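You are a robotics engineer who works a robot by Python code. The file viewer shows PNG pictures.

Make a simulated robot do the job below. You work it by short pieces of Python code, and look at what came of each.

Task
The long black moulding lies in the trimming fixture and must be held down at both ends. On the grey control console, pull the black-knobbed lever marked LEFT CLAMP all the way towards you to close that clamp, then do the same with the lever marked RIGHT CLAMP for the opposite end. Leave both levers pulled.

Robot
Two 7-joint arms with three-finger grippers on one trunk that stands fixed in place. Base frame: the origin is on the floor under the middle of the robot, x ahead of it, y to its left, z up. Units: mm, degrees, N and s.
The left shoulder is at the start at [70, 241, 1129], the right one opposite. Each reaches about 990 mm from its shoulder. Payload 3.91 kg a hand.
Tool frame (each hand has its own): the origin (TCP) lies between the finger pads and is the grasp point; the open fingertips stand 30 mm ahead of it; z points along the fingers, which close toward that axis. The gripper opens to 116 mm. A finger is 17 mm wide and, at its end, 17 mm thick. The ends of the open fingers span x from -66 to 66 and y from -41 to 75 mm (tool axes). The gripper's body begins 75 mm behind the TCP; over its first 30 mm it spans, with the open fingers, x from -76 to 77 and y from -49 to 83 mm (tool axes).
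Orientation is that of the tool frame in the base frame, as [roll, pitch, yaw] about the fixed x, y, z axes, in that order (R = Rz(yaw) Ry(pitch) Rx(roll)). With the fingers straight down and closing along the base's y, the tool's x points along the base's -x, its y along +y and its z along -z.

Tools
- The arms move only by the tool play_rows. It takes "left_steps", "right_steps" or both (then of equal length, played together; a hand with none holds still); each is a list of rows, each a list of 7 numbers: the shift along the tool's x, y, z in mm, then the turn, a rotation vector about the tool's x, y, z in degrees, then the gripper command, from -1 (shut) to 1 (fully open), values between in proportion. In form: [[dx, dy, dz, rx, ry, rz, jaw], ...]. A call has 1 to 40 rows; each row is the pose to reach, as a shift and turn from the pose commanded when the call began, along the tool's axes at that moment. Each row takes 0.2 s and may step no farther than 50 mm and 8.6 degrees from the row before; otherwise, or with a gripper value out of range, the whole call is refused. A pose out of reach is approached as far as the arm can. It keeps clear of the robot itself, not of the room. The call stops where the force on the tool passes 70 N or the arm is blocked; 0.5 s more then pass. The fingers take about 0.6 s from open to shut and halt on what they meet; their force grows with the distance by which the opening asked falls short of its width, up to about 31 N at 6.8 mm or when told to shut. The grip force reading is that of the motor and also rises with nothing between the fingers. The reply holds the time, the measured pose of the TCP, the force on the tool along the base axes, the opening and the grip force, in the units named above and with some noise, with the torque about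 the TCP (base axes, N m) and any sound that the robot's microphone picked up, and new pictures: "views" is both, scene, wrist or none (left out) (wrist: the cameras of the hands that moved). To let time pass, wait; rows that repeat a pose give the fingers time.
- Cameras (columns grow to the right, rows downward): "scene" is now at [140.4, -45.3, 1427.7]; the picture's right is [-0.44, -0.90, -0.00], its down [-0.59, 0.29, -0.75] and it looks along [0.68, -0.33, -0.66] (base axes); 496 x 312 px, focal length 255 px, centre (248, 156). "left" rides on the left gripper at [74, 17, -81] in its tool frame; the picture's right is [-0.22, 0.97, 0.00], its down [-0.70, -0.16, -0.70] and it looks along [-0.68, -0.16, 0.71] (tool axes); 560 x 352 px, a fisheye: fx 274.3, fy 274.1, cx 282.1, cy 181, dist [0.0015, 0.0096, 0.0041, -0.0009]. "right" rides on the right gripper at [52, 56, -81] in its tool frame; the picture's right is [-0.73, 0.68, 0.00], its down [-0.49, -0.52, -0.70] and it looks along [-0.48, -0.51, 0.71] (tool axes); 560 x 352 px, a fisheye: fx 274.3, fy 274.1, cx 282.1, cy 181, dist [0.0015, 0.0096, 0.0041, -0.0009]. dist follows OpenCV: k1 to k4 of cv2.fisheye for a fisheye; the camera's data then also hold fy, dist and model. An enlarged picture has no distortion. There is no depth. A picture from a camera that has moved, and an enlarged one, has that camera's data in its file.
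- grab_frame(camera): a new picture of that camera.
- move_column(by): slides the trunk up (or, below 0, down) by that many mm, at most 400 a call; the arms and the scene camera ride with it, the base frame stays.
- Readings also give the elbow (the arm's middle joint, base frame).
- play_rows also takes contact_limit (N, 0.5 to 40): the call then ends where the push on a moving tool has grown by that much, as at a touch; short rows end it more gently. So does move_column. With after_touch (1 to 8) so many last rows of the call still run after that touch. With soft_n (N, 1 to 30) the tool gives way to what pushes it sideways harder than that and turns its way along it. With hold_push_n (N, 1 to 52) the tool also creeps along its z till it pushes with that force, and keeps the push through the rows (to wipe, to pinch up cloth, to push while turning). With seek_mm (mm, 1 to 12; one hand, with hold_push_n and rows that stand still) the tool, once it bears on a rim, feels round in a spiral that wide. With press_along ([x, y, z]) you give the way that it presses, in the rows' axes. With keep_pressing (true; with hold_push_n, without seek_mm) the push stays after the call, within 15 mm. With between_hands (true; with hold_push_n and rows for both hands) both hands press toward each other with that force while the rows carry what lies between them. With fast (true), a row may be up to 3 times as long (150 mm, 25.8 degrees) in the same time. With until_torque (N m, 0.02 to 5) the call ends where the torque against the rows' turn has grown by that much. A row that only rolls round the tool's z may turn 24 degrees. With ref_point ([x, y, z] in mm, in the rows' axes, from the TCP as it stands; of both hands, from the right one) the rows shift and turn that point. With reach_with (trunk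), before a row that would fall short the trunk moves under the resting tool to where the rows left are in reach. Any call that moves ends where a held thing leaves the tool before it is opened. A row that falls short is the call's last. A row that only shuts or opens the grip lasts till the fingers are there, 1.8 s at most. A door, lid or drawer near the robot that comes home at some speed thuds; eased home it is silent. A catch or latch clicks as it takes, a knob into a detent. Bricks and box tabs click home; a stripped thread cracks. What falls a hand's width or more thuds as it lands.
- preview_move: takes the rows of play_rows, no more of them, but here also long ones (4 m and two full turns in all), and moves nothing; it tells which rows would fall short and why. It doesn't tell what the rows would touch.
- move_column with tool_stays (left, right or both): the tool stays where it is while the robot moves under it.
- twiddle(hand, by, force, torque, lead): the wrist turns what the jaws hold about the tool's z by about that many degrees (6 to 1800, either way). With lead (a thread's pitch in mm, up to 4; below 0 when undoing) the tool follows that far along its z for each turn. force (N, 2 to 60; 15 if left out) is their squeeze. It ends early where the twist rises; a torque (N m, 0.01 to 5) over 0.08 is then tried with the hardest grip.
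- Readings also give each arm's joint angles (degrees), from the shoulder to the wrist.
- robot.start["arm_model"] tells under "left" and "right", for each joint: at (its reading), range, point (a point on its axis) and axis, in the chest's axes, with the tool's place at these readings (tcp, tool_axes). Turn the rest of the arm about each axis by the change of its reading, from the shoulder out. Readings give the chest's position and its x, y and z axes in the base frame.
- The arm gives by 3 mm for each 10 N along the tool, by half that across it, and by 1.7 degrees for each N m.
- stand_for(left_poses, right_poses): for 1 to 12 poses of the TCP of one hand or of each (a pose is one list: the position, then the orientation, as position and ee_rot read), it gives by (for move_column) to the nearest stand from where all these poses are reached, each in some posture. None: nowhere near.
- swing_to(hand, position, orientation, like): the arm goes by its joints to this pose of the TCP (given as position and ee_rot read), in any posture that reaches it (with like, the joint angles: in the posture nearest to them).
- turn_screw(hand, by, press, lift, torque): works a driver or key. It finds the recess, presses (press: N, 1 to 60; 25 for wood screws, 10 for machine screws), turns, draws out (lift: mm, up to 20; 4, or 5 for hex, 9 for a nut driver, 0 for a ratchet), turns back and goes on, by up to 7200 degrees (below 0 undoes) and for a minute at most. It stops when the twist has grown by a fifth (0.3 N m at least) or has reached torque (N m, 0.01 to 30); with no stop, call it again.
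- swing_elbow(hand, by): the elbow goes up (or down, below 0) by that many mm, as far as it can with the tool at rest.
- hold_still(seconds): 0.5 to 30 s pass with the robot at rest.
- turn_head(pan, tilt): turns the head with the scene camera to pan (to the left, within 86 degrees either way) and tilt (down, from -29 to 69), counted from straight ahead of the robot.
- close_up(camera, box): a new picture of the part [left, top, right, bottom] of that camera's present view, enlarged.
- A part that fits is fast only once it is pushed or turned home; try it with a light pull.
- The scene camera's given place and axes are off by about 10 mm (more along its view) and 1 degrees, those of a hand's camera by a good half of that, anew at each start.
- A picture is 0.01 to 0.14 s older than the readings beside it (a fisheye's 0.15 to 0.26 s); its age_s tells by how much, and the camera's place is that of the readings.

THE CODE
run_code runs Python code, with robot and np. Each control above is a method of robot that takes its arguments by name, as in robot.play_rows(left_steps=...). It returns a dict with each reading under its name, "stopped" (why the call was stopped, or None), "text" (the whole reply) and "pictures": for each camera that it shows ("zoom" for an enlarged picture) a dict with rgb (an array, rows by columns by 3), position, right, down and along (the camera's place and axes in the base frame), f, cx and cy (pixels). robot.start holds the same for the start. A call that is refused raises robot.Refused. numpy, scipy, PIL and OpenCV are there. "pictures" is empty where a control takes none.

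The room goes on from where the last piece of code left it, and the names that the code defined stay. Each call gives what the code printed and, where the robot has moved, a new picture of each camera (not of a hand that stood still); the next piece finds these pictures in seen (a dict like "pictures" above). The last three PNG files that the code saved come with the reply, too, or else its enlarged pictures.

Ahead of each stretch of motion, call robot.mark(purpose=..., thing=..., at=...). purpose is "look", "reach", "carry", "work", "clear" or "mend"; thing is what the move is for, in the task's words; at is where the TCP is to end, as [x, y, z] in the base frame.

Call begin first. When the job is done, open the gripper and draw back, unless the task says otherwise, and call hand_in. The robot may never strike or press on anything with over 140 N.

Request:
begin()

```text
The code runs in /workdir/runs/start0.
t: 0.0
left_position: [513.1, -36.5, 1250.5]
left_ee_rot: [-179.9, 0.0, -180.0]
left_force: [0.5, 0.0, 0.5]
left_wrist_torque: [-0.05, 0.02, 0.01]
left_finger_gap: 116.0
left_grasp_force: 0.1
left_joint angles: [162.2, -0.7, 40.8, 80.2, 21.3, -103.4, 72.8]
left_elbow: [206.3, 213.5, 1474.1]
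right_position: [501.9, -505.1, 1163.4]
right_ee_rot: [179.9, -0.1, 179.8]
right_force: [-0.5, 1.1, 0.1]
right_wrist_torque: [0.02, 0.02, 0.01]
right_finger_gap: 116.0
right_grasp_force: 0.0
right_joint angles: [165.4, 68.7, 34.9, 94.1, 62.3, 135.1, 146.2]
right_elbow: [135.0, -578.1, 1268.5]
trunk travel left (down, up): [-666.0, 174.0]
chest position: [3.4, -1.9, 1129.9]
chest axes: [[1.0, 0.0, -0.0031], [0.0, 1.0, 0.0022], [0.0031, -0.0022, 1.0]]
head pan, tilt: [-26.1, 41.0]
at 0 s; pictures: scene, right, left
```

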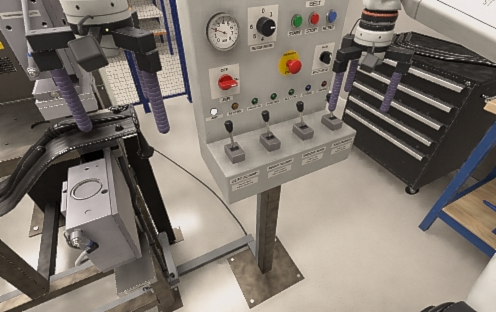

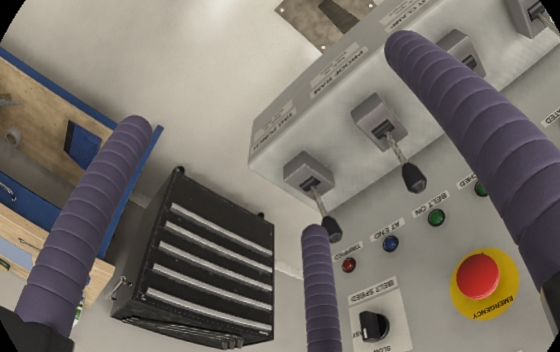

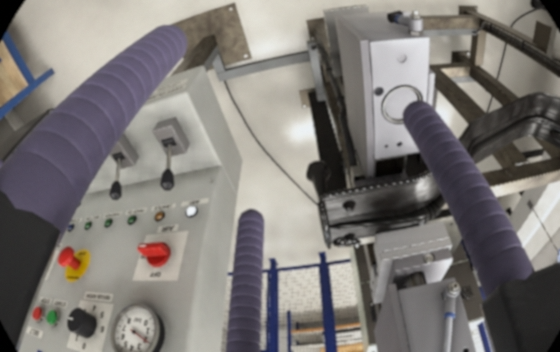

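```python
from PIL import Image
import json
def save(p,name,scale=1):
    im=Image.fromarray(p['rgb'])
    if scale!=1: im=im.resize((im.width*scale,im.height*scale),Image.LANCZOS)
    im.save(name)
print(robot.start.keys())
for k,p in robot.start['pictures'].items():
    print(k,{a:b for a,b in p.items() if a!='rgb'})
print(robot.start['arm_model'])
z1=robot.close_up(camera='scene',box=[205,95,365,205])
print(z1['text'])
z1=z1['pictures']['zoom']; save(z1,'z1.png')
print({a:b for a,b in z1.items() if a!='rgb'}, z1['rgb'].shape)
z2=robot.close_up(camera='scene',box=[220,145,300,195])['pictures']['zoom']; save(z2,'z2.png')
z3=robot.close_up(camera='scene',box=[285,125,365,175])['pictures']['zoom']; save(z3,'z3.png')
```

```text
dict_keys(['stopped', 'text', 't', 'left_position', 'left_ee_rot', 'left_force', 'left_wrist_torque', 'left_finger_gap', 'left_grasp_force', 'left_joint angles', 'left_elbow', 'right_position', 'right_ee_rot', 'right_force', 'right_wrist_torque', 'right_finger_gap', 'right_grasp_force', 'right_joint angles', 'right_elbow', 'trunk travel left (down, up)', 'chest position', 'chest axes', 'head pan, tilt', 'pictures', 'arm_model'])
scene {'position': array([ 140.4,  -45.3, 1427.7]), 'right': array([-4.406e-01, -8.977e-01, -6.000e-04]), 'down': array([-0.5909,  0.2905, -0.7526]), 'along': array([ 0.6758, -0.3313, -0.6584]), 'f': 254.8, 'cx': 248.0, 'cy': 156.0, 'age_s': 0.031}
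right {'position': array([ 449.9, -448.4, 1244.2]), 'right': array([7.333e-01, 6.800e-01, 1.000e-04]), 'down': array([ 0.4864, -0.5245,  0.6988]), 'along': array([ 0.4752, -0.5123, -0.7153]), 'f': 274.3, 'cx': 282.1, 'cy': 181.0, 'fy': 274.1, 'dist': array([ 0.0015,  0.0096,  0.0041, -0.0009]), 'model': 'fisheye', 'age_s': 0.19}
left {'position': array([ 437.4,  -19.2, 1331.8]), 'right': array([2.231e-01, 9.748e-01, 8.000e-04]), 'down': array([ 0.6957, -0.1599,  0.7003]), 'along': array([ 0.6828, -0.1557, -0.7138]), 'f': 274.3, 'cx': 282.1, 'cy': 181.0, 'fy': 274.1, 'dist': array([ 0.0015,  0.0096,  0.0041, -0.0009]), 'model': 'fisheye', 'age_s': 0.212}
{'left': {'at': [162.21, -0.67, 40.81, 80.18, 21.26, -103.42, 72.76], 'range': [[-66.0, 170.0], [-23.0, 147.0], [-147.0, 147.0], [2.0, 144.0], [-164.0, 164.0], [-164.0, 164.0], [-172.0, 172.0]], 'point': [[66.5, 167.5, 0.2], [66.5, 243.5, 0.0], [100.1, 242.4, 105.9], [201.9, 218.6, 345.2], [302.4, 141.3, 368.4], [504.0, -30.0, 350.2], [504.3, -30.2, 295.2]], 'axis': [[0.0, -1.0, 0.0022], [-0.9531, 0.0007, 0.3025], [-0.3025, 0.0097, -0.9531], [0.6256, 0.7565, -0.1909], [-0.7602, 0.646, 0.0688], [-0.83, -0.2553, 0.4959], [-0.0063, 0.0039, 1.0]], 'slides': [False, False, False, False, False, False, False], 'tcp': [505.4, -30.8, 125.2], 'tool_axes': [[-1.0, -0.0007, -0.0063], [-0.0007, 1.0, -0.0039], [0.0063, -0.0039, -1.0]]}, 'right': {'at': [165.38, 68.72, 34.88, 94.13, 62.32, 135.08, 146.16], 'range': [[-66.0, 170.0], [-23.0, 147.0], [-147.0, 147.0], [2.0, 144.0], [-164.0, 164.0], [-164.0, 164.0], [-172.0, 172.0]], 'point': [[66.5, -162.6, 0.9], [66.5, -238.5, 1.1], [76.6, -341.9, 40.3], [130.2, -576.4, 142.0], [249.9, -571.8, 189.7], [493.4, -499.0, 265.2], [493.6, -499.1, 210.2]], 'axis': [[0.0, -1.0, 0.0022], [0.9684, -0.0006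, -0.2494], [0.0905, -0.9311, 0.3534], [-0.3631, 0.2996, 0.8823], [0.9184, 0.2747, 0.2846], [0.4849, 0.7175, -0.5], [0.0052, -0.0032, -1.0]], 'slides': [False, False, False, False, False, False, False], 'tcp': [494.5, -499.7, 40.2], 'tool_axes': [[-1.0, 0.0002, -0.0052], [0.0002, 1.0, -0.0032], [0.0052, -0.0032, -1.0]]}}
2.84 times; it has an f, cx and cy of its own
{'position': array([ 140.4,  -45.3, 1427.7]), 'right': array([-4.406e-01, -8.977e-01, -6.000e-04]), 'down': array([-0.5909,  0.2905, -0.7526]), 'along': array([ 0.6758, -0.3313, -0.6584]), 'f': 722.8, 'cx': 143.1, 'cy': 173.0, 'age_s': 0.031} (312, 496, 3)
at 0 s; pictures: z1.png, z2.png, z3.png
```

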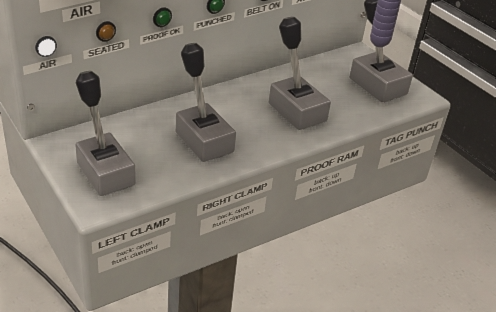

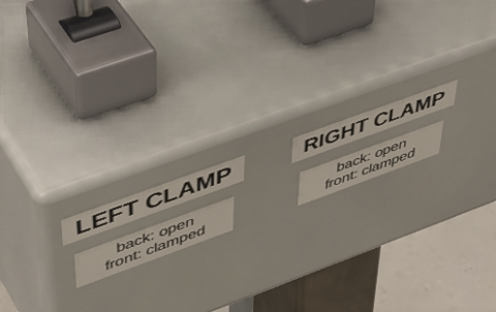

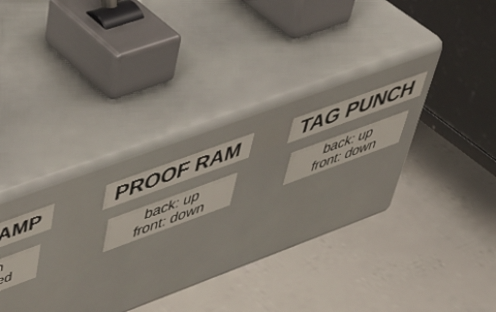

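```python
def cu(cam,box,name,scale=2):
    z=robot.close_up(camera=cam,box=box)['pictures']['zoom']; save(z,name,scale)
    print(name,{a:b for a,b in z.items() if a!='rgb'}, z['rgb'].shape)
    return z
zs=cu('scene',[205,105,300,165],'zs.png')
zl=cu('left',[80,110,230,204],'zl.png')
zr=cu('right',[270,80,530,250],'zr.png')
```

```text
zs.png {'position': array([ 140.4,  -45.3, 1427.7]), 'right': array([-4.406e-01, -8.977e-01, -6.000e-04]), 'down': array([-0.5909,  0.2905, -0.7526]), 'along': array([ 0.6758, -0.3313, -0.6584]), 'f': 1325.1, 'cx': 224.6, 'cy': 265.2, 'age_s': 0.031} (312, 496, 3)
zl.png {'position': array([ 437.4,  -19.2, 1331.8]), 'right': array([2.231e-01, 9.748e-01, 8.000e-04]), 'down': array([ 0.6957, -0.1599,  0.7003]), 'along': array([ 0.6828, -0.1557, -0.7138]), 'f': 761.7, 'cx': 706.4, 'cy': 364.8, 'age_s': 0.212} (560, 560, 3)
zr.png {'position': array([ 449.9, -448.4, 1244.2]), 'right': array([7.333e-01, 6.800e-01, 1.000e-04]), 'down': array([ 0.4864, -0.5245,  0.6988]), 'along': array([ 0.4752, -0.5123, -0.7153]), 'f': 405.7, 'cx': 18.6, 'cy': 317.4, 'age_s': 0.19} (560, 560, 3)
at 0 s; pictures: zs.png, zl.png, zr.png
```

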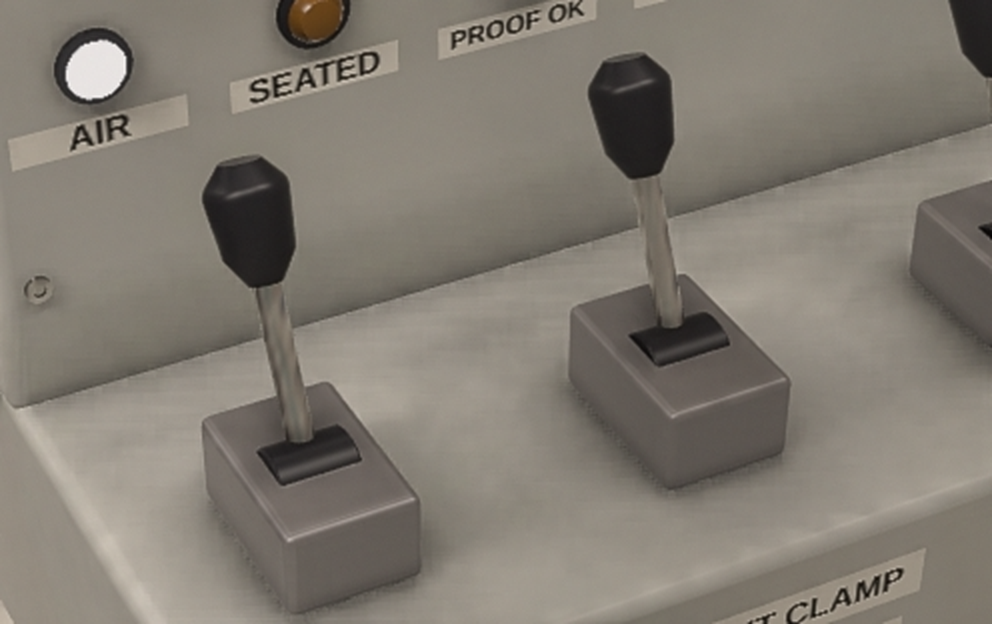

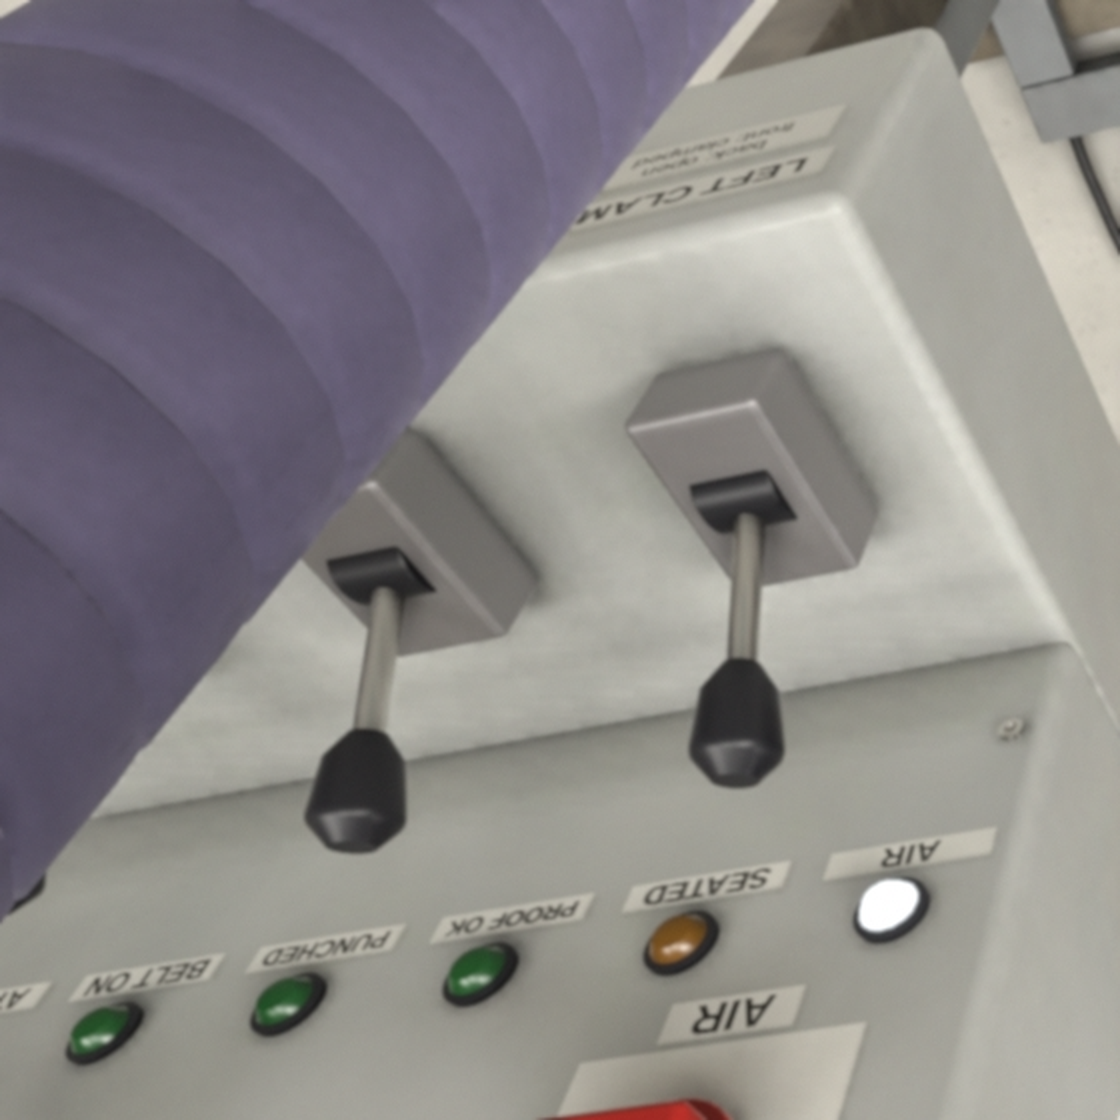

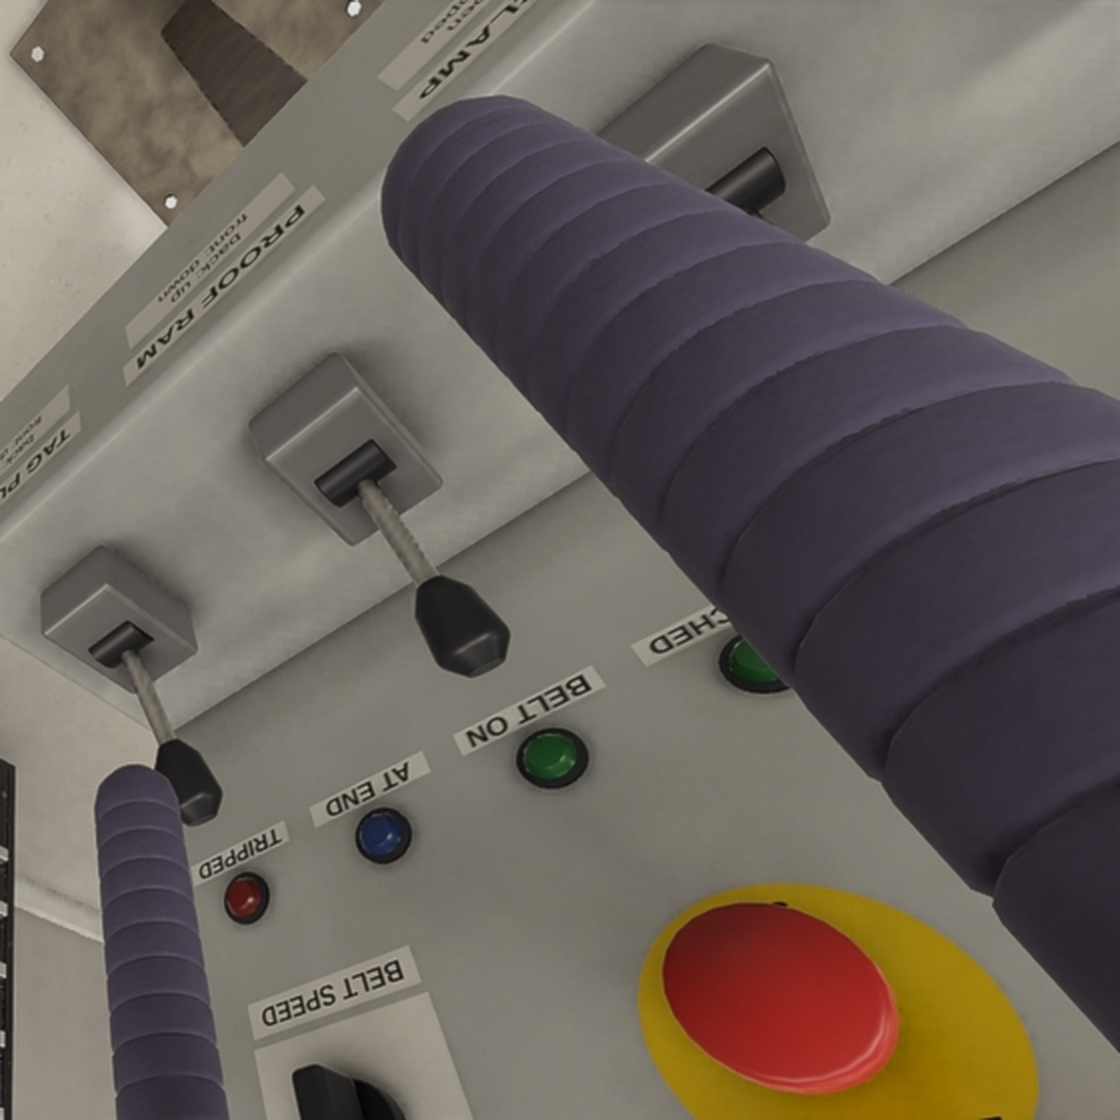

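```python
zs2=cu('scene',[270,85,365,145],'zs2.png')
zr2=cu('right',[420,0,560,90],'zr2.png')
zs3=cu('scene',[190,0,370,115],'zs3.png')
```

```text
zs2.png {'position': array([ 140.4,  -45.3, 1427.7]), 'right': array([-4.406e-01, -8.977e-01, -6.000e-04]), 'down': array([-0.5909,  0.2905, -0.7526]), 'along': array([ 0.6758, -0.3313, -0.6584]), 'f': 1325.1, 'cx': -113.4, 'cy': 369.2, 'age_s': 0.031} (312, 496, 3)
zr2.png {'position': array([ 449.9, -448.4, 1244.2]), 'right': array([7.333e-01, 6.800e-01, 1.000e-04]), 'down': array([ 0.4864, -0.5245,  0.6988]), 'along': array([ 0.4752, -0.5123, -0.7153]), 'f': 317.0, 'cx': -120.0, 'cy': 679.7, 'age_s': 0.19} (560, 560, 3)
zs3.png {'position': array([ 140.4,  -45.3, 1427.7]), 'right': array([-4.406e-01, -8.977e-01, -6.000e-04]), 'down': array([-0.5909,  0.2905, -0.7526]), 'along': array([ 0.6758, -0.3313, -0.6584]), 'f': 691.4, 'cx': 161.2, 'cy': 423.2, 'age_s': 0.031} (312, 496, 3)
at 0 s; pictures: zs2.png, zr2.png, zs3.png
```

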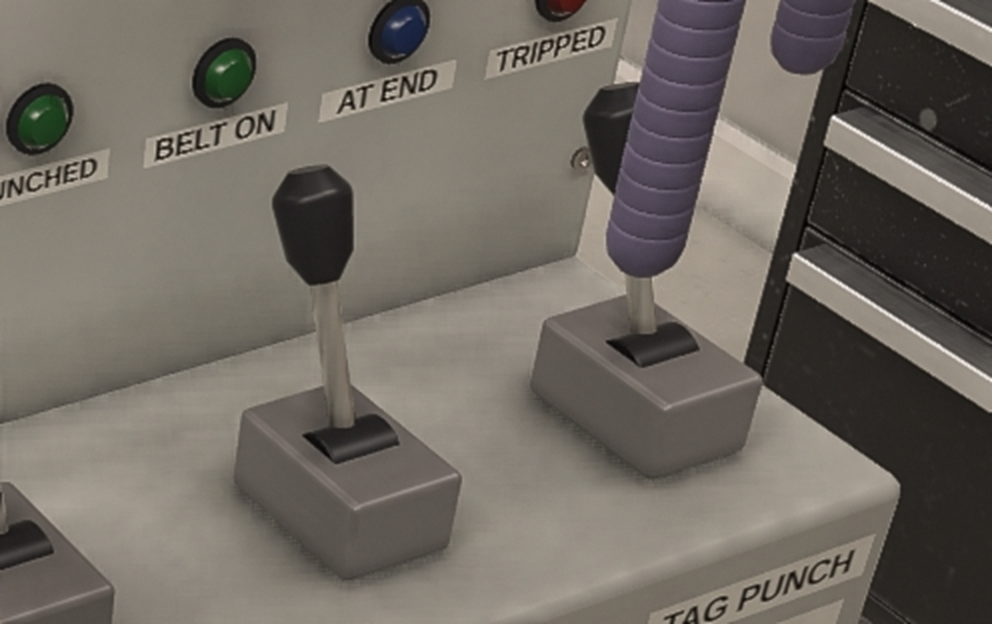

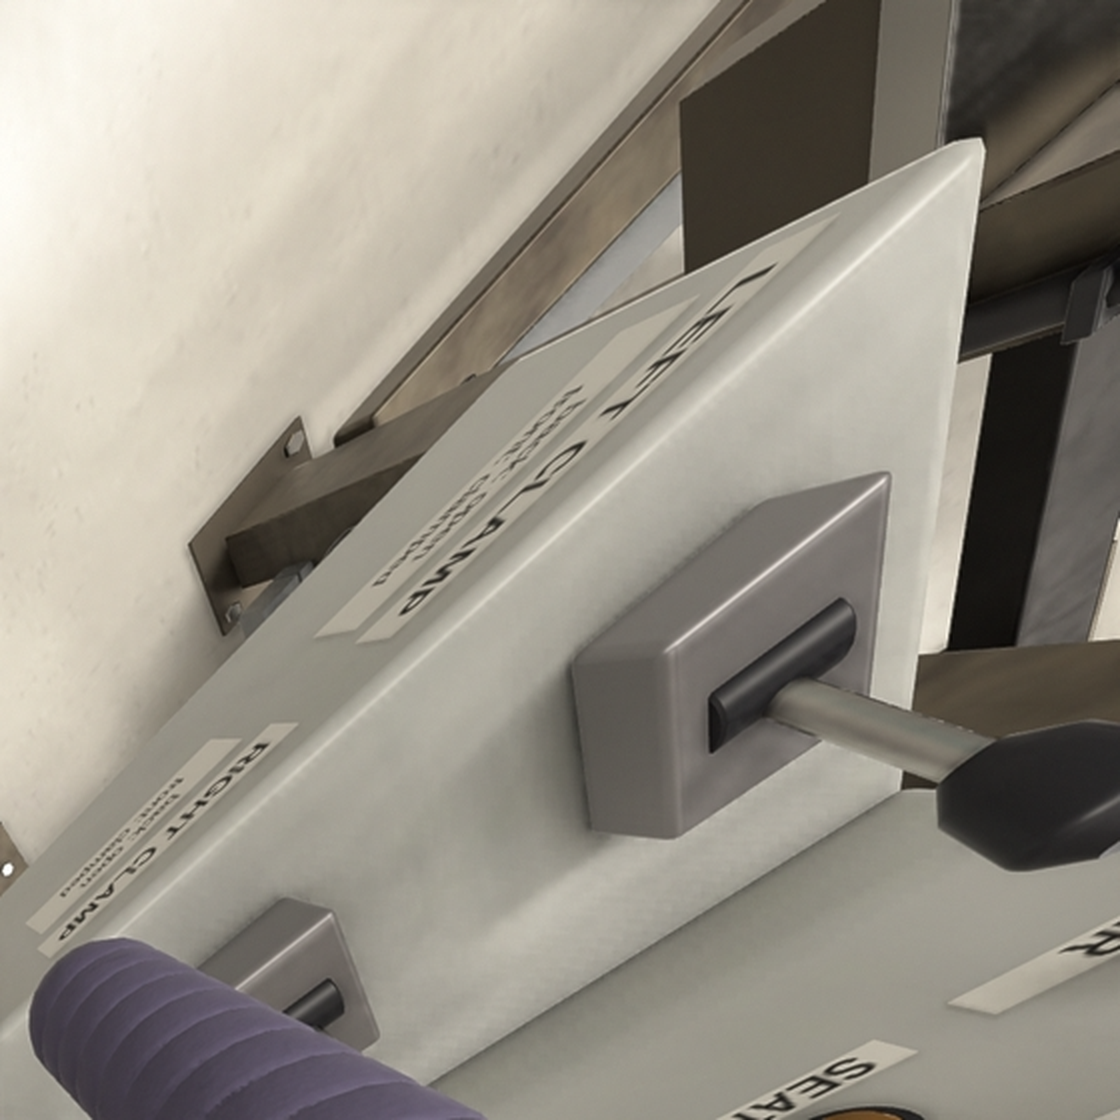

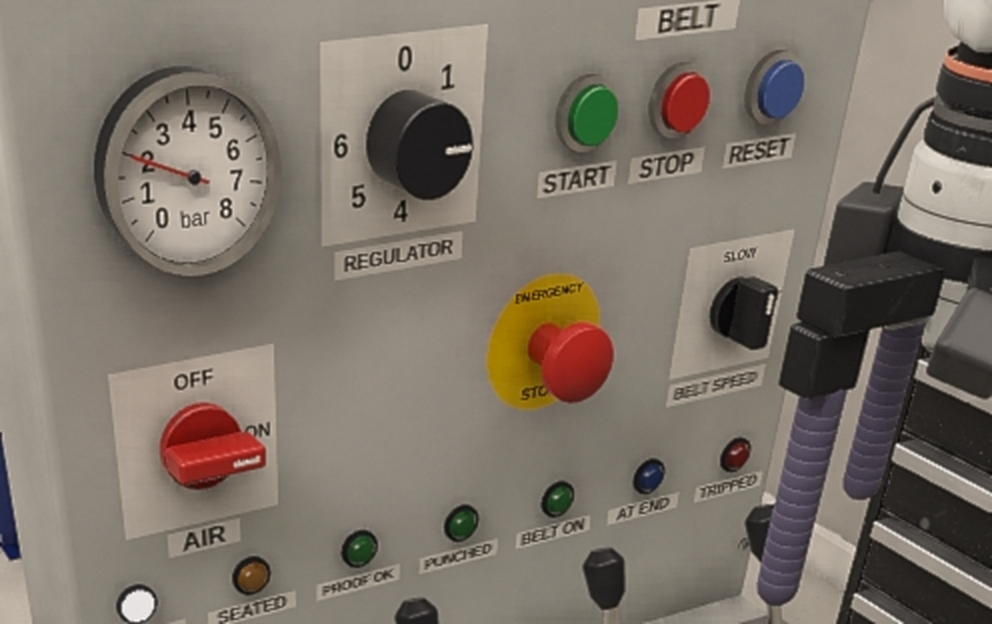

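```python
from scipy.optimize import least_squares
from scipy.spatial.transform import Rotation as Rot
np.set_printoptions(precision=1,suppress=True,linewidth=150)
views={'zs':(zs,'s'),'zs2':(zs2,'s'),'zl':(zl,'l'),'zr':(zr,'r'),'zr2':(zr2,'r'),'zs3':(zs3,'s')}
obs={
'k1top':{'zs':(239,159),'zl':(738,778)},
'k1bot':{'zs':(270,282),'zl':(741,666),'zr2':(965,768)},
's1':{'zs':(299,437),'zl':(748,520),'zr2':(785,700)},
'b1FL':{'zs':(288,541),'zl':(755,402),'zr2':(888,473)},
'b1FR':{'zs':(419,497),'zl':(629,430),'zr2':(667,654)},
'b1BL':{'zs':(203,420),'zl':(856,566)},
'b1BR':{'zs':(328,381),'zr2':(679,837)},
'k2top':{'zs':(625,57),'zl':(352,843)},
'k2bot':{'zs':(647,173),'zl':(370,737)},
's2':{'zs':(670,323),'zl':(387,592)},
'b2FL':{'zs':(672,416),'zl':(372,484),'zr':(768,59),'zr2':(332,909)},
'b2BL':{'zs':(571,307),'zl':(503,632),'zr':(830,220),'zr2':(380,1040)},
'k3top':{'zs2':(309,169),'zr':(486,660)},
'k3bot':{'zs2':(324,279),'zr':(432,586)},
's3':{'zs2':(342,424),'zr':(367,487)},
'b3FL':{'zs2':(355,509),'zr':(360,387)},
'b3FR':{'zs2':(461,474),'zr':(265,457)},
'b3BL':{'zs2':(243,411),'zr':(442,483)},
'b4FL':{'zs2':(667,408),'zr':(118,579)},
'b4FR':{'zs2':(762,379),'zr':(43,635)},
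'b4BL':{'zs2':(545,320),'zr':(196,650)},
's4':{'zs2':(643,331),'zr':(129,655)},
'air':{'zs':(97,68),'zl':(889,906)},
'belton':{'zs2':(227,74),'zr':(549,757),'zl':(100,1031)},
'atend':{'zs2':(403,31),'zr':(381,834)},
'punched':{'zs2':(43,119),'zl':(284,1002)},
'screw':{'zs':(38,290),'zl':(1011,728)},
'shelfBL':{'zs':(15,406),'zl':(1068,643),'zr2':(903,790)},
'estop':{'zs3':(579,362),'zr':(778,990)},
}
def camR(p): return np.array([p['right'],p['down'],p['along']]).T
def proj(p,X,d=np.zeros(6)):
    R=Rot.from_rotvec(np.radians(d[3:])).as_matrix()@camR(p)
    c=R.T@(np.array(X)-p['position']-d[:3])
    return np.array([p['f']*c[0]/c[2]+p['cx'],p['f']*c[1]/c[2]+p['cy']])
def ray(p,uv):
    d=camR(p)@np.array([(uv[0]-p['cx'])/p['f'],(uv[1]-p['cy'])/p['f'],1]); return d/np.linalg.norm(d)
def tri(lst):
    A=np.zeros((3,3));b=np.zeros(3)
    for p,uv in lst:
        d=ray(p,uv);M=np.eye(3)-np.outer(d,d);A+=M;b+=M@p['position']
    return np.linalg.solve(A,b)
names=list(obs)
X0=np.array([tri([(views[v][0],np.array(uv)/2) for v,uv in obs[n].items()]) for n in names])
cams=['s','l','r']
def res(x):
    D={c:x[6*i:6*i+6] for i,c in enumerate(cams)}
    X=x[18:].reshape(-1,3);r=[]
    for n,P in zip(names,X):
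        for v,uv in obs[n].items():
            p,c=views[v]
            d=Rot.from_rotvec(np.radians(D[c][3:])).apply(ray(p,np.array(uv)/2))
            w=P-p['position']-D[c][:3]
            r+=list(np.cross(d,w/np.linalg.norm(w))/0.0015)
    r+=list(D['s'][:3]/8)+list(D['s'][3:]/0.8)
    for c in 'lr': r+=list(D[c][:3]/4)+list(D[c][3:]/0.45)
    return np.array(r)
sol=least_squares(res,np.r_[np.zeros(18),X0.ravel()],loss='soft_l1')
print(sol.cost, sol.x[:18].reshape(3,6))
P=dict(zip(names,sol.x[18:].reshape(-1,3)))
for n,x0 in zip(names,X0): print(n,P[n],x0)
```

```text
12.516176618474212 [[-2.9  2.8  5.1 -0.7 -0.4 -0.4]
 [ 0.4 -2.2  1.9 -0.2 -0.1  0.2]
 [ 0.3  1.4 -3.8  0.1  0.1 -0.1]]
k1top [ 677.1 -254.5 1063.1] [ 672.6 -248.4 1059.9]
k1bot [ 663.2 -255.7 1034.2] [ 664.5 -252.  1029.2]
s1 [ 644.5 -255.4  996.3] [ 645.9 -251.4  990.6]
b1FL [ 611.6 -236.8  992. ] [ 612.6 -232.6  986.7]
b1FR [ 612.6 -273.7  992.6] [ 613.8 -270.   986.6]
b1BL [ 667.9 -236.9  991.5] [ 664.7 -231.3  987.4]
b1BR [ 667.5 -273.5  993. ] [ 674.6 -267.8  982.4]
k2top [ 675.9 -367.1 1065. ] [ 668.4 -356.9 1063.5]
k2bot [ 665.  -369.9 1034.4] [ 657.8 -359.7 1033.1]
s2 [ 642.5 -366.6  999. ] [ 636.3 -356.9  997.7]
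b2FL [ 611.3 -350.3  993.2] [ 615.1 -347.8  986. ]
b2BL [ 667.8 -350.1  992.8] [ 672.3 -347.8  986. ]
k3top [ 675.7 -485.4 1065.2] [ 698.  -491.6 1045.7]
k3bot [ 665.2 -487.2 1036.5] [ 687.8 -494.4 1012.9]
s3 [ 646.8 -487.3  997.2] [ 668.3 -494.7  970.4]
b3FL [ 613.6 -468.5  993.7] [ 630.5 -473.3  969.1]
b3FR [ 611.7 -505.   995.1] [ 632.8 -514.9  965.9]
b3BL [ 668.8 -468.7  992.8] [ 689.7 -473.5  968.8]
b4FL [ 610.8 -575.1 1000.4] [ 640.9 -601.6  958.7]
b4FR [ 615.6 -622.3  992.5] [ 654.9 -662.1  941.8]
b4BL [ 670.1 -583.5  993.1] [ 711.5 -612.2  949. ]
s4 [ 648.7 -603.5  996. ] [ 692.7 -639.9  946.3]
air [ 727.9 -235.7 1068.3] [ 722.2 -229.4 1065.2]
belton [ 727.7 -491.7 1071.9] [ 730.2 -490.5 1065.6]
atend [ 728.5 -555.8 1072.1] [ 758.6 -569.9 1049.2]
punched [ 726.5 -426.5 1072. ] [ 715.5 -412.6 1071.5]
screw [ 727.6 -212.7 1003.6] [ 724.4 -207.4  999. ]
shelfBL [ 730.6 -202.6  963.5] [ 732.7 -198.7  957.7]
estop [ 697.4 -469.2 1165.3] [ 705.5 -469.  1158.3]
at 0 s; pictures: none, as the robot has not moved
```

```python
robot.mark(purpose='look',thing='moulding in the trimming fixture and the clamp levers',at=[502,-505,1163])
r=robot.turn_head(pan=4,tilt=38)
print(r['text'])
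s0=r['pictures']['scene']; save(s0,'s0.png',2)
def Rof(e): return Rot.from_euler('xyz',e,degrees=True)
def Rgrip(pitch):
    a=np.radians(pitch); z=np.array([np.cos(a),0,-np.sin(a)]); y=np.array([np.sin(a),0,np.cos(a)]); x=np.cross(y,z)
    return Rot.from_matrix(np.array([x,y,z]).T)
def rows_from(p0,R0,poses):
    return [[*map(float,R0.inv().apply(np.array(p)-p0)),*map(float,np.degrees((R0.inv()*R).as_rotvec())),float(j)] for p,R,j in poses]
p0=np.array(r['right_position']);R0=Rof(r['right_ee_rot'])
for pitch in (35,45):
    Rg=Rgrip(pitch); zz=Rg.apply([0,0,1])
    g=np.array([678,-255,1058])
    poses=[(g-70*zz,Rg,0),(g,Rg,0),(g+[-60,0,0],Rg,0),(g+[-60,0,0]-60*zz,Rg,0),(g+[0,-114,0]-70*zz,Rg,0),(g+[0,-114,0],Rg,0),(g+[-60,-114,0],Rg,0),(g+[-60,-114,0]-100*zz,Rg,0)]
    print(pitch,robot.preview_move(right_steps=rows_from(p0,R0,poses))['text'])
```

```text
t: 1.4
left_position: [513.1, -36.1, 1250.6]
left_ee_rot: [180.0, 0.0, -180.0]
left_force: [0.1, -0.1, 0.2]
left_wrist_torque: [-0.02, 0.02, -0.04]
left_finger_gap: 116.0
left_grasp_force: 0.0
left_joint angles: [162.2, -0.7, 40.8, 80.1, 21.3, -103.6, 72.8]
left_elbow: [206.9, 216.1, 1473.7]
right_position: [502.3, -505.3, 1163.6]
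right_ee_rot: [179.9, -0.1, 179.8]
right_force: [-0.3, 0.7, 0.4]
right_wrist_torque: [0.02, -0.02, -0.04]
right_finger_gap: 116.0
right_grasp_force: 0.1
right_joint angles: [165.3, 68.6, 34.9, 94.0, 62.4, 135.1, 146.1]
right_elbow: [135.8, -580.8, 1266.9]
trunk travel left (down, up): [-666.0, 174.0]
chest position: [3.4, -1.8, 1129.9]
chest axes: [[1.0, 0.0, -0.0031], [0.0, 1.0, 0.0022], [0.0031, -0.0022, 1.0]]
head pan, tilt: [4.0, 38.0]
35 right hand would fall short: row 1, 2, 3, 4, 5, 6, 7, 8 (row 1: joint 3, 7 at its end (1 is at the shoulder); short by 205.0 mm and 74.0 degrees; another posture of the arm reaches the last pose; with reach_with the robot looks for a place from which the rows are in reach)
45 right hand would fall short: row 1, 2, 3, 4, 5, 6, 7, 8 (row 1: joint 3, 7 at its end (1 is at the shoulder); short by 196.0 mm and 67.0 degrees; another posture of the arm reaches the last pose; with reach_with the robot looks for a place from which the rows are in reach)
at 1 s; pictures: scene, s0.png
```

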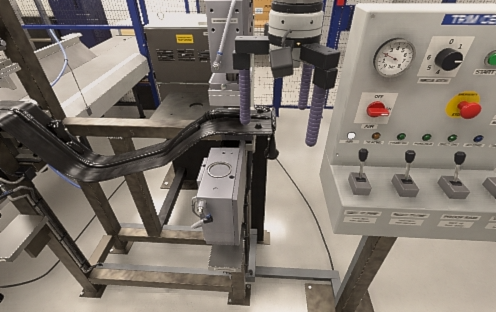

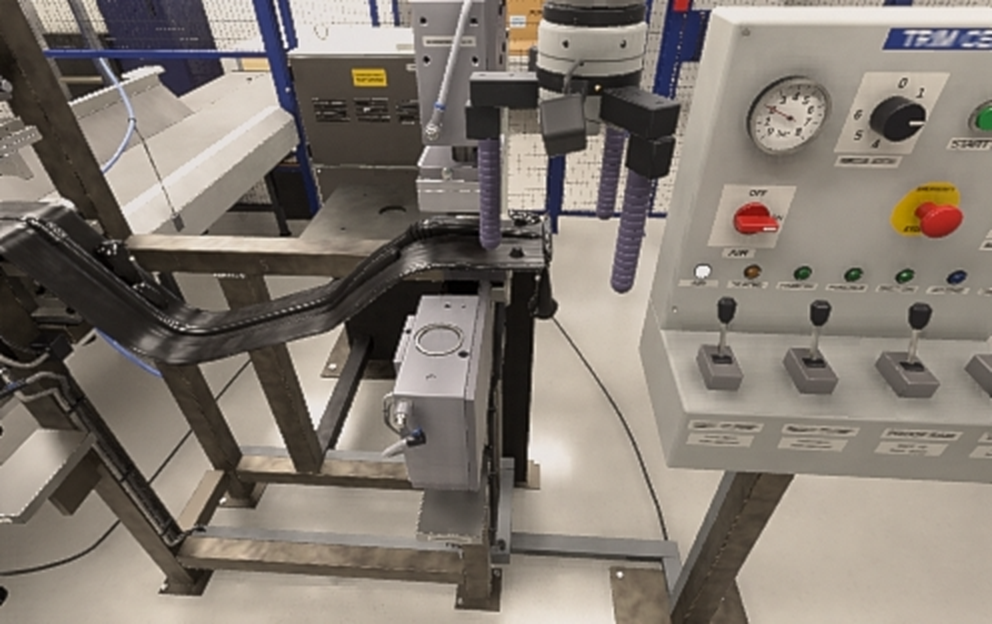

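```python
from scipy.spatial.transform import Slerp
def Rg3(pitch,roll): return Rgrip(pitch)*Rot.from_rotvec([0,0,np.radians(roll)])
for roll in (-120,120):
  for pitch in (30,40,45,50):
    Rg=Rg3(pitch,roll); zz=Rg.apply([0,0,1])
    g=np.array([678,-255,1058])
    poses=[(g-70*zz,Rg,0),(g,Rg,0),(g+[-60,0,0],Rg,0),(g+[-60,0,0]-60*zz,Rg,0),(g+[0,-114,0]-70*zz,Rg,0),(g+[0,-114,0],Rg,0),(g+[-60,-114,0],Rg,0),(g+[-60,-114,0]-100*zz,Rg,0)]
    print(roll,pitch,np.degrees((R0.inv()*Rg).magnitude()),robot.preview_move(right_steps=rows_from(p0,R0,poses)))
a=cu('scene',[330,135,430,200],'a.png')
b=cu('scene',[180,60,320,170],'b.png')
c=cu('scene',[0,60,140,200],'c.png')
```

```text
-120 30 66.64552897443579 {'stopped': None, 'text': 'right hand would fall short: row 3, 4, 5, 6, 7, 8 (row 3: joint 3, 7 at its end (1 is at the shoulder); short by 8.0 mm and 0.0 degrees; another posture of the arm reaches the last pose; with reach_with the robot looks for a place from which the rows are in reach)', 'right hand would fall short': 'row 3, 4, 5, 6, 7, 8 (row 3: joint 3, 7 at its end (1 is at the shoulder); short by 8.0 mm and 0.0 degrees; another posture of the arm reaches the last pose; with reach_with the robot looks for a place from which the rows are in reach)', 'pictures': {}}
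-120 40 58.01333532501488 {'stopped': None, 'text': 'right hand would fall short: row 8 (row 8: joint 3, 7 at its end (1 is at the shoulder); short by 47.0 mm and 0.0 degrees; another posture of the arm reaches the last pose; with reach_with the robot looks for a place from which the rows are in reach)', 'right hand would fall short': 'row 8 (row 8: joint 3, 7 at its end (1 is at the shoulder); short by 47.0 mm and 0.0 degrees; another posture of the arm reaches the last pose; with reach_with the robot looks for a place from which the rows are in reach)', 'pictures': {}}
-120 45 53.857360634890476 {'stopped': None, 'text': 'every row is in reach', 'every row is in reach': '', 'pictures': {}}
-120 50 49.84422596705248 {'stopped': None, 'text': 'every row is in reach', 'every row is in reach': '', 'pictures': {}}
120 30 154.32957104137327 {'stopped': None, 'text': 'every row is in reach', 'every row is in reach': '', 'pictures': {}}
120 40 153.1009731010758 {'stopped': None, 'text': 'every row is in reach', 'every row is in reach': '', 'pictures': {}}
120 45 152.56328185198893 {'stopped': None, 'text': 'every row is in reach', 'every row is in reach': '', 'pictures': {}}
120 50 152.0782814271364 {'stopped': None, 'text': 'every row is in reach', 'every row is in reach': '', 'pictures': {}}
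a.png {'position': array([ 152.4,    3.8, 1432.8]), 'right': array([ 0.1, -1. , -0. ]), 'down': array([-0.6, -0. , -0.8]), 'along': array([ 0.8,  0.1, -0.6]), 'f': 1223.2, 'cx': -385.6, 'cy': 100.8, 'age_s': 0.045} (312, 496, 3)
b.png {'position': array([ 152.4,    3.8, 1432.8]), 'right': array([ 0.1, -1. , -0. ]), 'down': array([-0.6, -0. , -0.8]), 'along': array([ 0.8,  0.1, -0.6]), 'f': 722.8, 'cx': 242.3, 'cy': 272.3, 'age_s': 0.045} (312, 496, 3)
c.png {'position': array([ 152.4,    3.8, 1432.8]), 'right': array([ 0.1, -1. , -0. ]), 'down': array([-0.6, -0. , -0.8]), 'along': array([ 0.8,  0.1, -0.6]), 'f': 567.9, 'cx': 552.7, 'cy': 213.9, 'age_s': 0.045} (312, 496, 3)
at 1 s; pictures: scene, a.png, b.png, c.png
```

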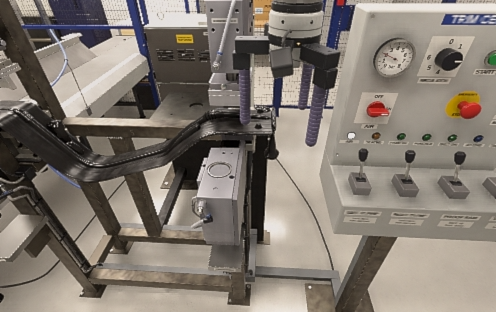

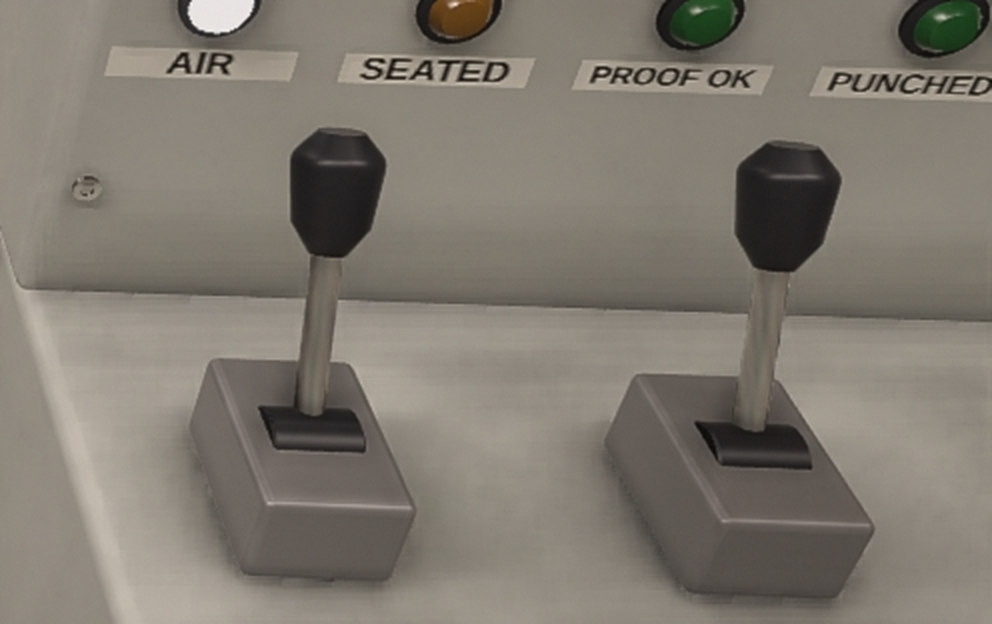

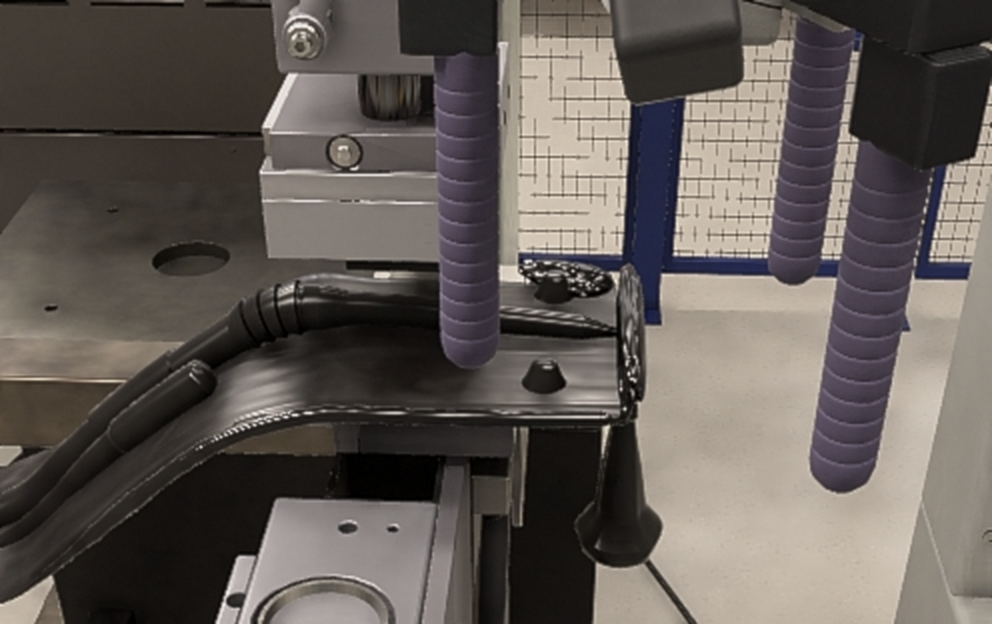

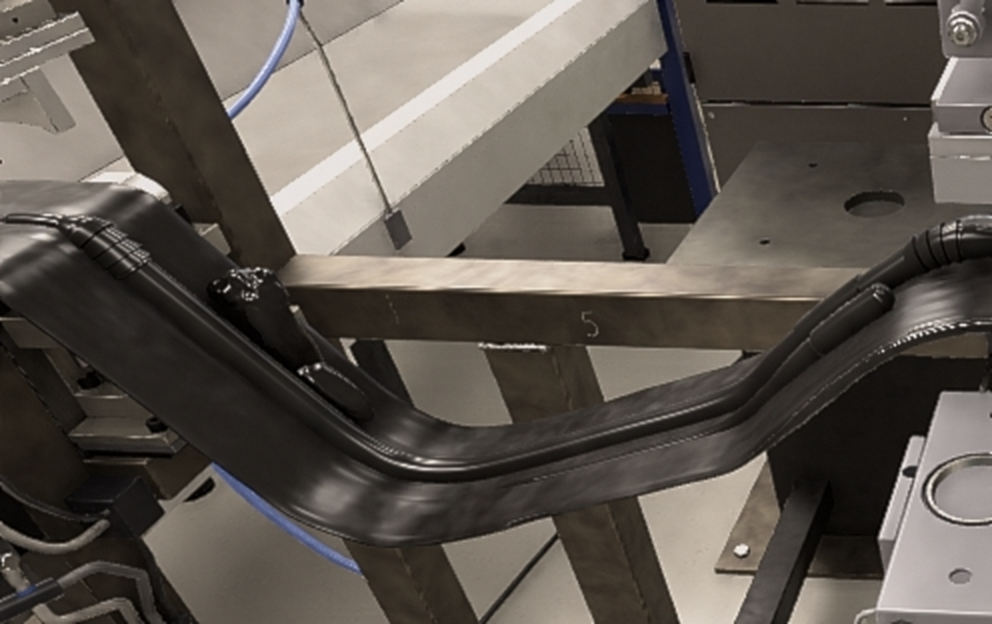

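```python
d=cu('scene',[215,0,365,95],'d.png')
am=robot.start['arm_model']['right']
chest=np.array(r['chest position']); CA=np.array(r['chest axes']).T
def fk(q):
    T=np.eye(4);pts=[]
    for a,pt,ax,qq in zip(am['at'],am['point'],am['axis'],q):
        ax=np.array(ax)/np.linalg.norm(ax);pt=np.array(pt)
        pts.append(T[:3,:3]@pt+T[:3,3])
        M=np.eye(4);M[:3,:3]=Rot.from_rotvec(ax*np.radians(qq-a)).as_matrix();M[:3,3]=pt-M[:3,:3]@pt
        T=T@M
    p=T[:3,:3]@np.array(am['tcp'])+T[:3,3];R=T[:3,:3]@np.array(am['tool_axes']).T
    return chest+CA@p,Rot.from_matrix(CA@R),np.array([chest+CA@x for x in pts])
q0=np.array(r['right_joint angles']);print(fk(q0)[0])
lo,hi=np.array(am['range']).T
def ik(p,R,q):
    def f(x):
        a,b,_=fk(x);return np.r_[a-p,np.degrees((b*R.inv()).as_rotvec())*5,(x-q)*0.02]
    s=least_squares(f,np.clip(q,lo+1.1,hi-1.1),bounds=(lo+1,hi-1));return s.x,np.abs(s.fun[:6]).max()
for roll in (-120,-100,-140):
  for pitch in (45,50):
    Rg=Rg3(pitch,roll); zz=Rg.apply([0,0,1]);g=np.array([669,-255,1070]);q=q0
    print(roll,pitch)
    for p in [g-70*zz,g,g+[-60,0,0],g+[-60,0,0]-50*zz,g+[0,-114,0],g+[-60,-114,0],g+[-60,-114,0]-100*zz]:
        q,e=ik(p,Rg,q);print(p,q,round(e,1),fk(q)[2][3])
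```

```text
d.png {'position': array([ 152.4,    3.8, 1432.8]), 'right': array([ 0.1, -1. , -0. ]), 'down': array([-0.6, -0. , -0.8]), 'along': array([ 0.8,  0.1, -0.6]), 'f': 836.9, 'cx': 110.1, 'cy': 512.3, 'age_s': 0.045} (312, 496, 3)
[ 498.3 -501.6 1167.8]
-120 45
[ 619.5 -255.  1119.5] [ 83.3  62.7 120.9 123.4  29.1 106.6 171. ] 0.0 [ 265.  -556.5 1124. ]
[ 669 -255 1070] [ 75.   58.6 122.2 117.3  24.3 100.5 171. ] 0.0 [ 283.1 -542.1 1090.9]
[ 609 -255 1070] [ 67.7  62.8 130.8 127.8  22.  106.9 171. ] 0.0 [ 254.9 -558.3 1077.4]
[ 573.6 -255.  1105.4] [ 72.   64.9 132.8 131.8  24.9 112.7 169.8] 0.0 [ 246.5 -565.5 1096.1]
[ 669 -369 1070] [ 62.6  69.4 136.3 114.   34.   91.7 161. ] 0.0 [ 214.8 -579.  1081.5]
[ 609 -369 1070] [ 59.2  79.3 138.5 124.2  39.4  88.6 166.8] 0.0 [ 159.6 -600.  1105.1]
[ 538.3 -369.  1140.7] [ 65.2  86.9 144.5 130.9  48.5  96.4 164.1] 0.0 [ 116.  -608.9 1138. ]
-120 50
[ 624.  -255.  1123.6] [ 94.6  62.2 109.9 119.   36.9 105.7 171. ] 0.0 [ 268.1 -553.5 1157.1]
[ 669 -255 1070] [ 84.   58.8 113.3 114.1  31.5 100.6 171. ] 0.0 [ 287.5 -541.4 1120.3]
[ 609 -255 1070] [ 76.8  63.2 122.4 124.7  28.5 107.4 171. ] 0.0 [ 260.2 -558.4 1103.6]
[ 576.9 -255.  1108.3] [ 81.5  64.8 124.2 127.9  31.2 113.4 169.3] 0.0 [ 252.5 -563.8 1121.5]
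[ 669 -369 1070] [ 73.2  69.4 125.7 110.8  38.3  94.6 159.2] 0.0 [ 223.9 -577.5 1103.6]
[ 609 -369 1070] [ 71.4  78.1 127.4 121.2  42.3  93.4 163.5] 0.0 [ 172.7 -597.1 1116.4]
[ 544.7 -369.  1146.6] [ 79.   82.4 132.7 126.3  47.2 105.4 158.5] 0.0 [ 145.1 -604.1 1138.1]
-100 45
[ 619.5 -255.  1119.5] [ 63.   50.8 146.  122.8   7.6 127.6 171. ] 3.7 [ 303.  -515.8 1041.6]
[ 669 -255 1070] [ 56.9  46.4 146.  116.5   4.5 119.3 171. ] 4.8 [ 309.4 -496.  1006.3]
[ 609 -255 1070] [ 56.7  50.4 146.  125.8   2.4 128.1 171. ] 14.7 [ 293.6 -513.9 1015.4]
[ 573.6 -255.  1105.4] [ 62.   53.4 146.  129.9   5.1 134.2 171. ] 13.4 [ 290.4 -526.6 1043.6]
[ 669 -369 1070] [ 57.   63.3 146.  111.4  27.5 101.6 171. ] 10.8 [ 237.8 -562.8 1053.4]
[ 609 -369 1070] [ 57.6  70.1 146.  118.5  32.  105.2 171. ] 25.5 [ 205.2 -582.2 1076.2]
[ 538.3 -369.  1140.7] [ 68.2  78.5 146.  125.6  40.4 112.7 171. ] 23.1 [ 165.2 -599.4 1121.1]
-100 50
[ 624.  -255.  1123.6] [ 68.2  51.5 141.9 119.   12.6 128.7 171. ] 0.0 [ 307.8 -517.7 1062.4]
[ 669 -255 1070] [ 60.4  47.4 143.3 114.1   8.7 121.1 171. ] 0.0 [ 313.1 -499.6 1022. ]
[ 609 -255 1070] [ 57.8  51.3 146.  123.9   7.3 128.6 171. ] 5.4 [ 292.2 -517.8 1022.2]
[ 576.9 -255.  1108.3] [ 63.4  54.1 146.  127.3  10.5 134.  171. ] 3.7 [ 289.  -529.6 1050.5]
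[ 669 -369 1070] [ 57.5  62.8 146.  110.8  27.6 105.1 170.6] 0.0 [ 240.9 -561.1 1053.3]
[ 609 -369 1070] [ 57.8  69.8 146.  118.   32.6 108.  171. ] 13.8 [ 206.8 -581.4 1075.7]
[ 544.7 -369.  1146.6] [ 68.5  77.2 146.  124.2  40.3 115.3 171. ] 8.9 [ 172.7 -597.2 1118.6]
-140 45
[ 619.5 -255.  1119.5] [137.3  63.   60.3 123.4  52.5  78.7 171. ] 0.0 [ 212.8 -557.3 1261.3]
[ 669 -255 1070] [119.6  61.3  70.6 117.3  44.9  76.8 171. ] 0.0 [ 253.4 -550.2 1221.8]
[ 609 -255 1070] [118.6  67.9  74.7 127.8  41.2  83.6 171. ] 0.0 [ 221.6 -571.6 1203.3]
[ 573.6 -255.  1105.4] [123.5  70.5  76.9 131.8  44.3  89.4 168. ] 0.0 [ 202.  -578.6 1208.8]
[ 669 -369 1070] [116.9  74.4  74.  114.   49.8  73.1 154.9] 0.0 [ 189.7 -588.4 1180.8]
[ 609 -369 1070] [119.   82.4  74.8 124.2  47.4  78.  154.4] 0.0 [ 143.9 -603.1 1161.5]
[ 538.3 -369.  1140.7] [126.8  88.2  81.8 130.9  51.1  93.1 146.1] 0.0 [ 107.8 -609.3 1152.8]
-140 50
[ 624.  -255.  1123.6] [141.   59.4  56.6 119.   60.9  78.5 167.2] 0.0 [ 217.1 -545.  1283.8]
[ 669 -255 1070] [132.1  56.3  56.5 114.1  57.2  71.5 171. ] 0.0 [ 250.9 -533.4 1269.7]
[ 609 -255 1070] [131.8  64.   61.2 124.8  51.6  79.7 171. ] 0.0 [ 220.3 -560.7 1243.5]
[ 576.9 -255.  1108.3] [137.2  66.4  62.9 127.9  54.5  85.7 167.6] 0.0 [ 199.6 -567.8 1248.6]
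[ 669 -369 1070] [130.2  70.4  59.5 110.8  58.1  72.7 153.1] 0.0 [ 195.8 -579.5 1214.9]
[ 609 -369 1070] [134.   78.9  59.6 121.3  53.7  79.5 152.3] 0.0 [ 152.3 -598.2 1186.9]
[ 544.7 -369.  1146.6] [143.3  83.8  65.5 126.3  55.4  95.9 143.7] 0.0 [ 122.1 -605.2 1177.6]
at 1 s; pictures: d.png
```

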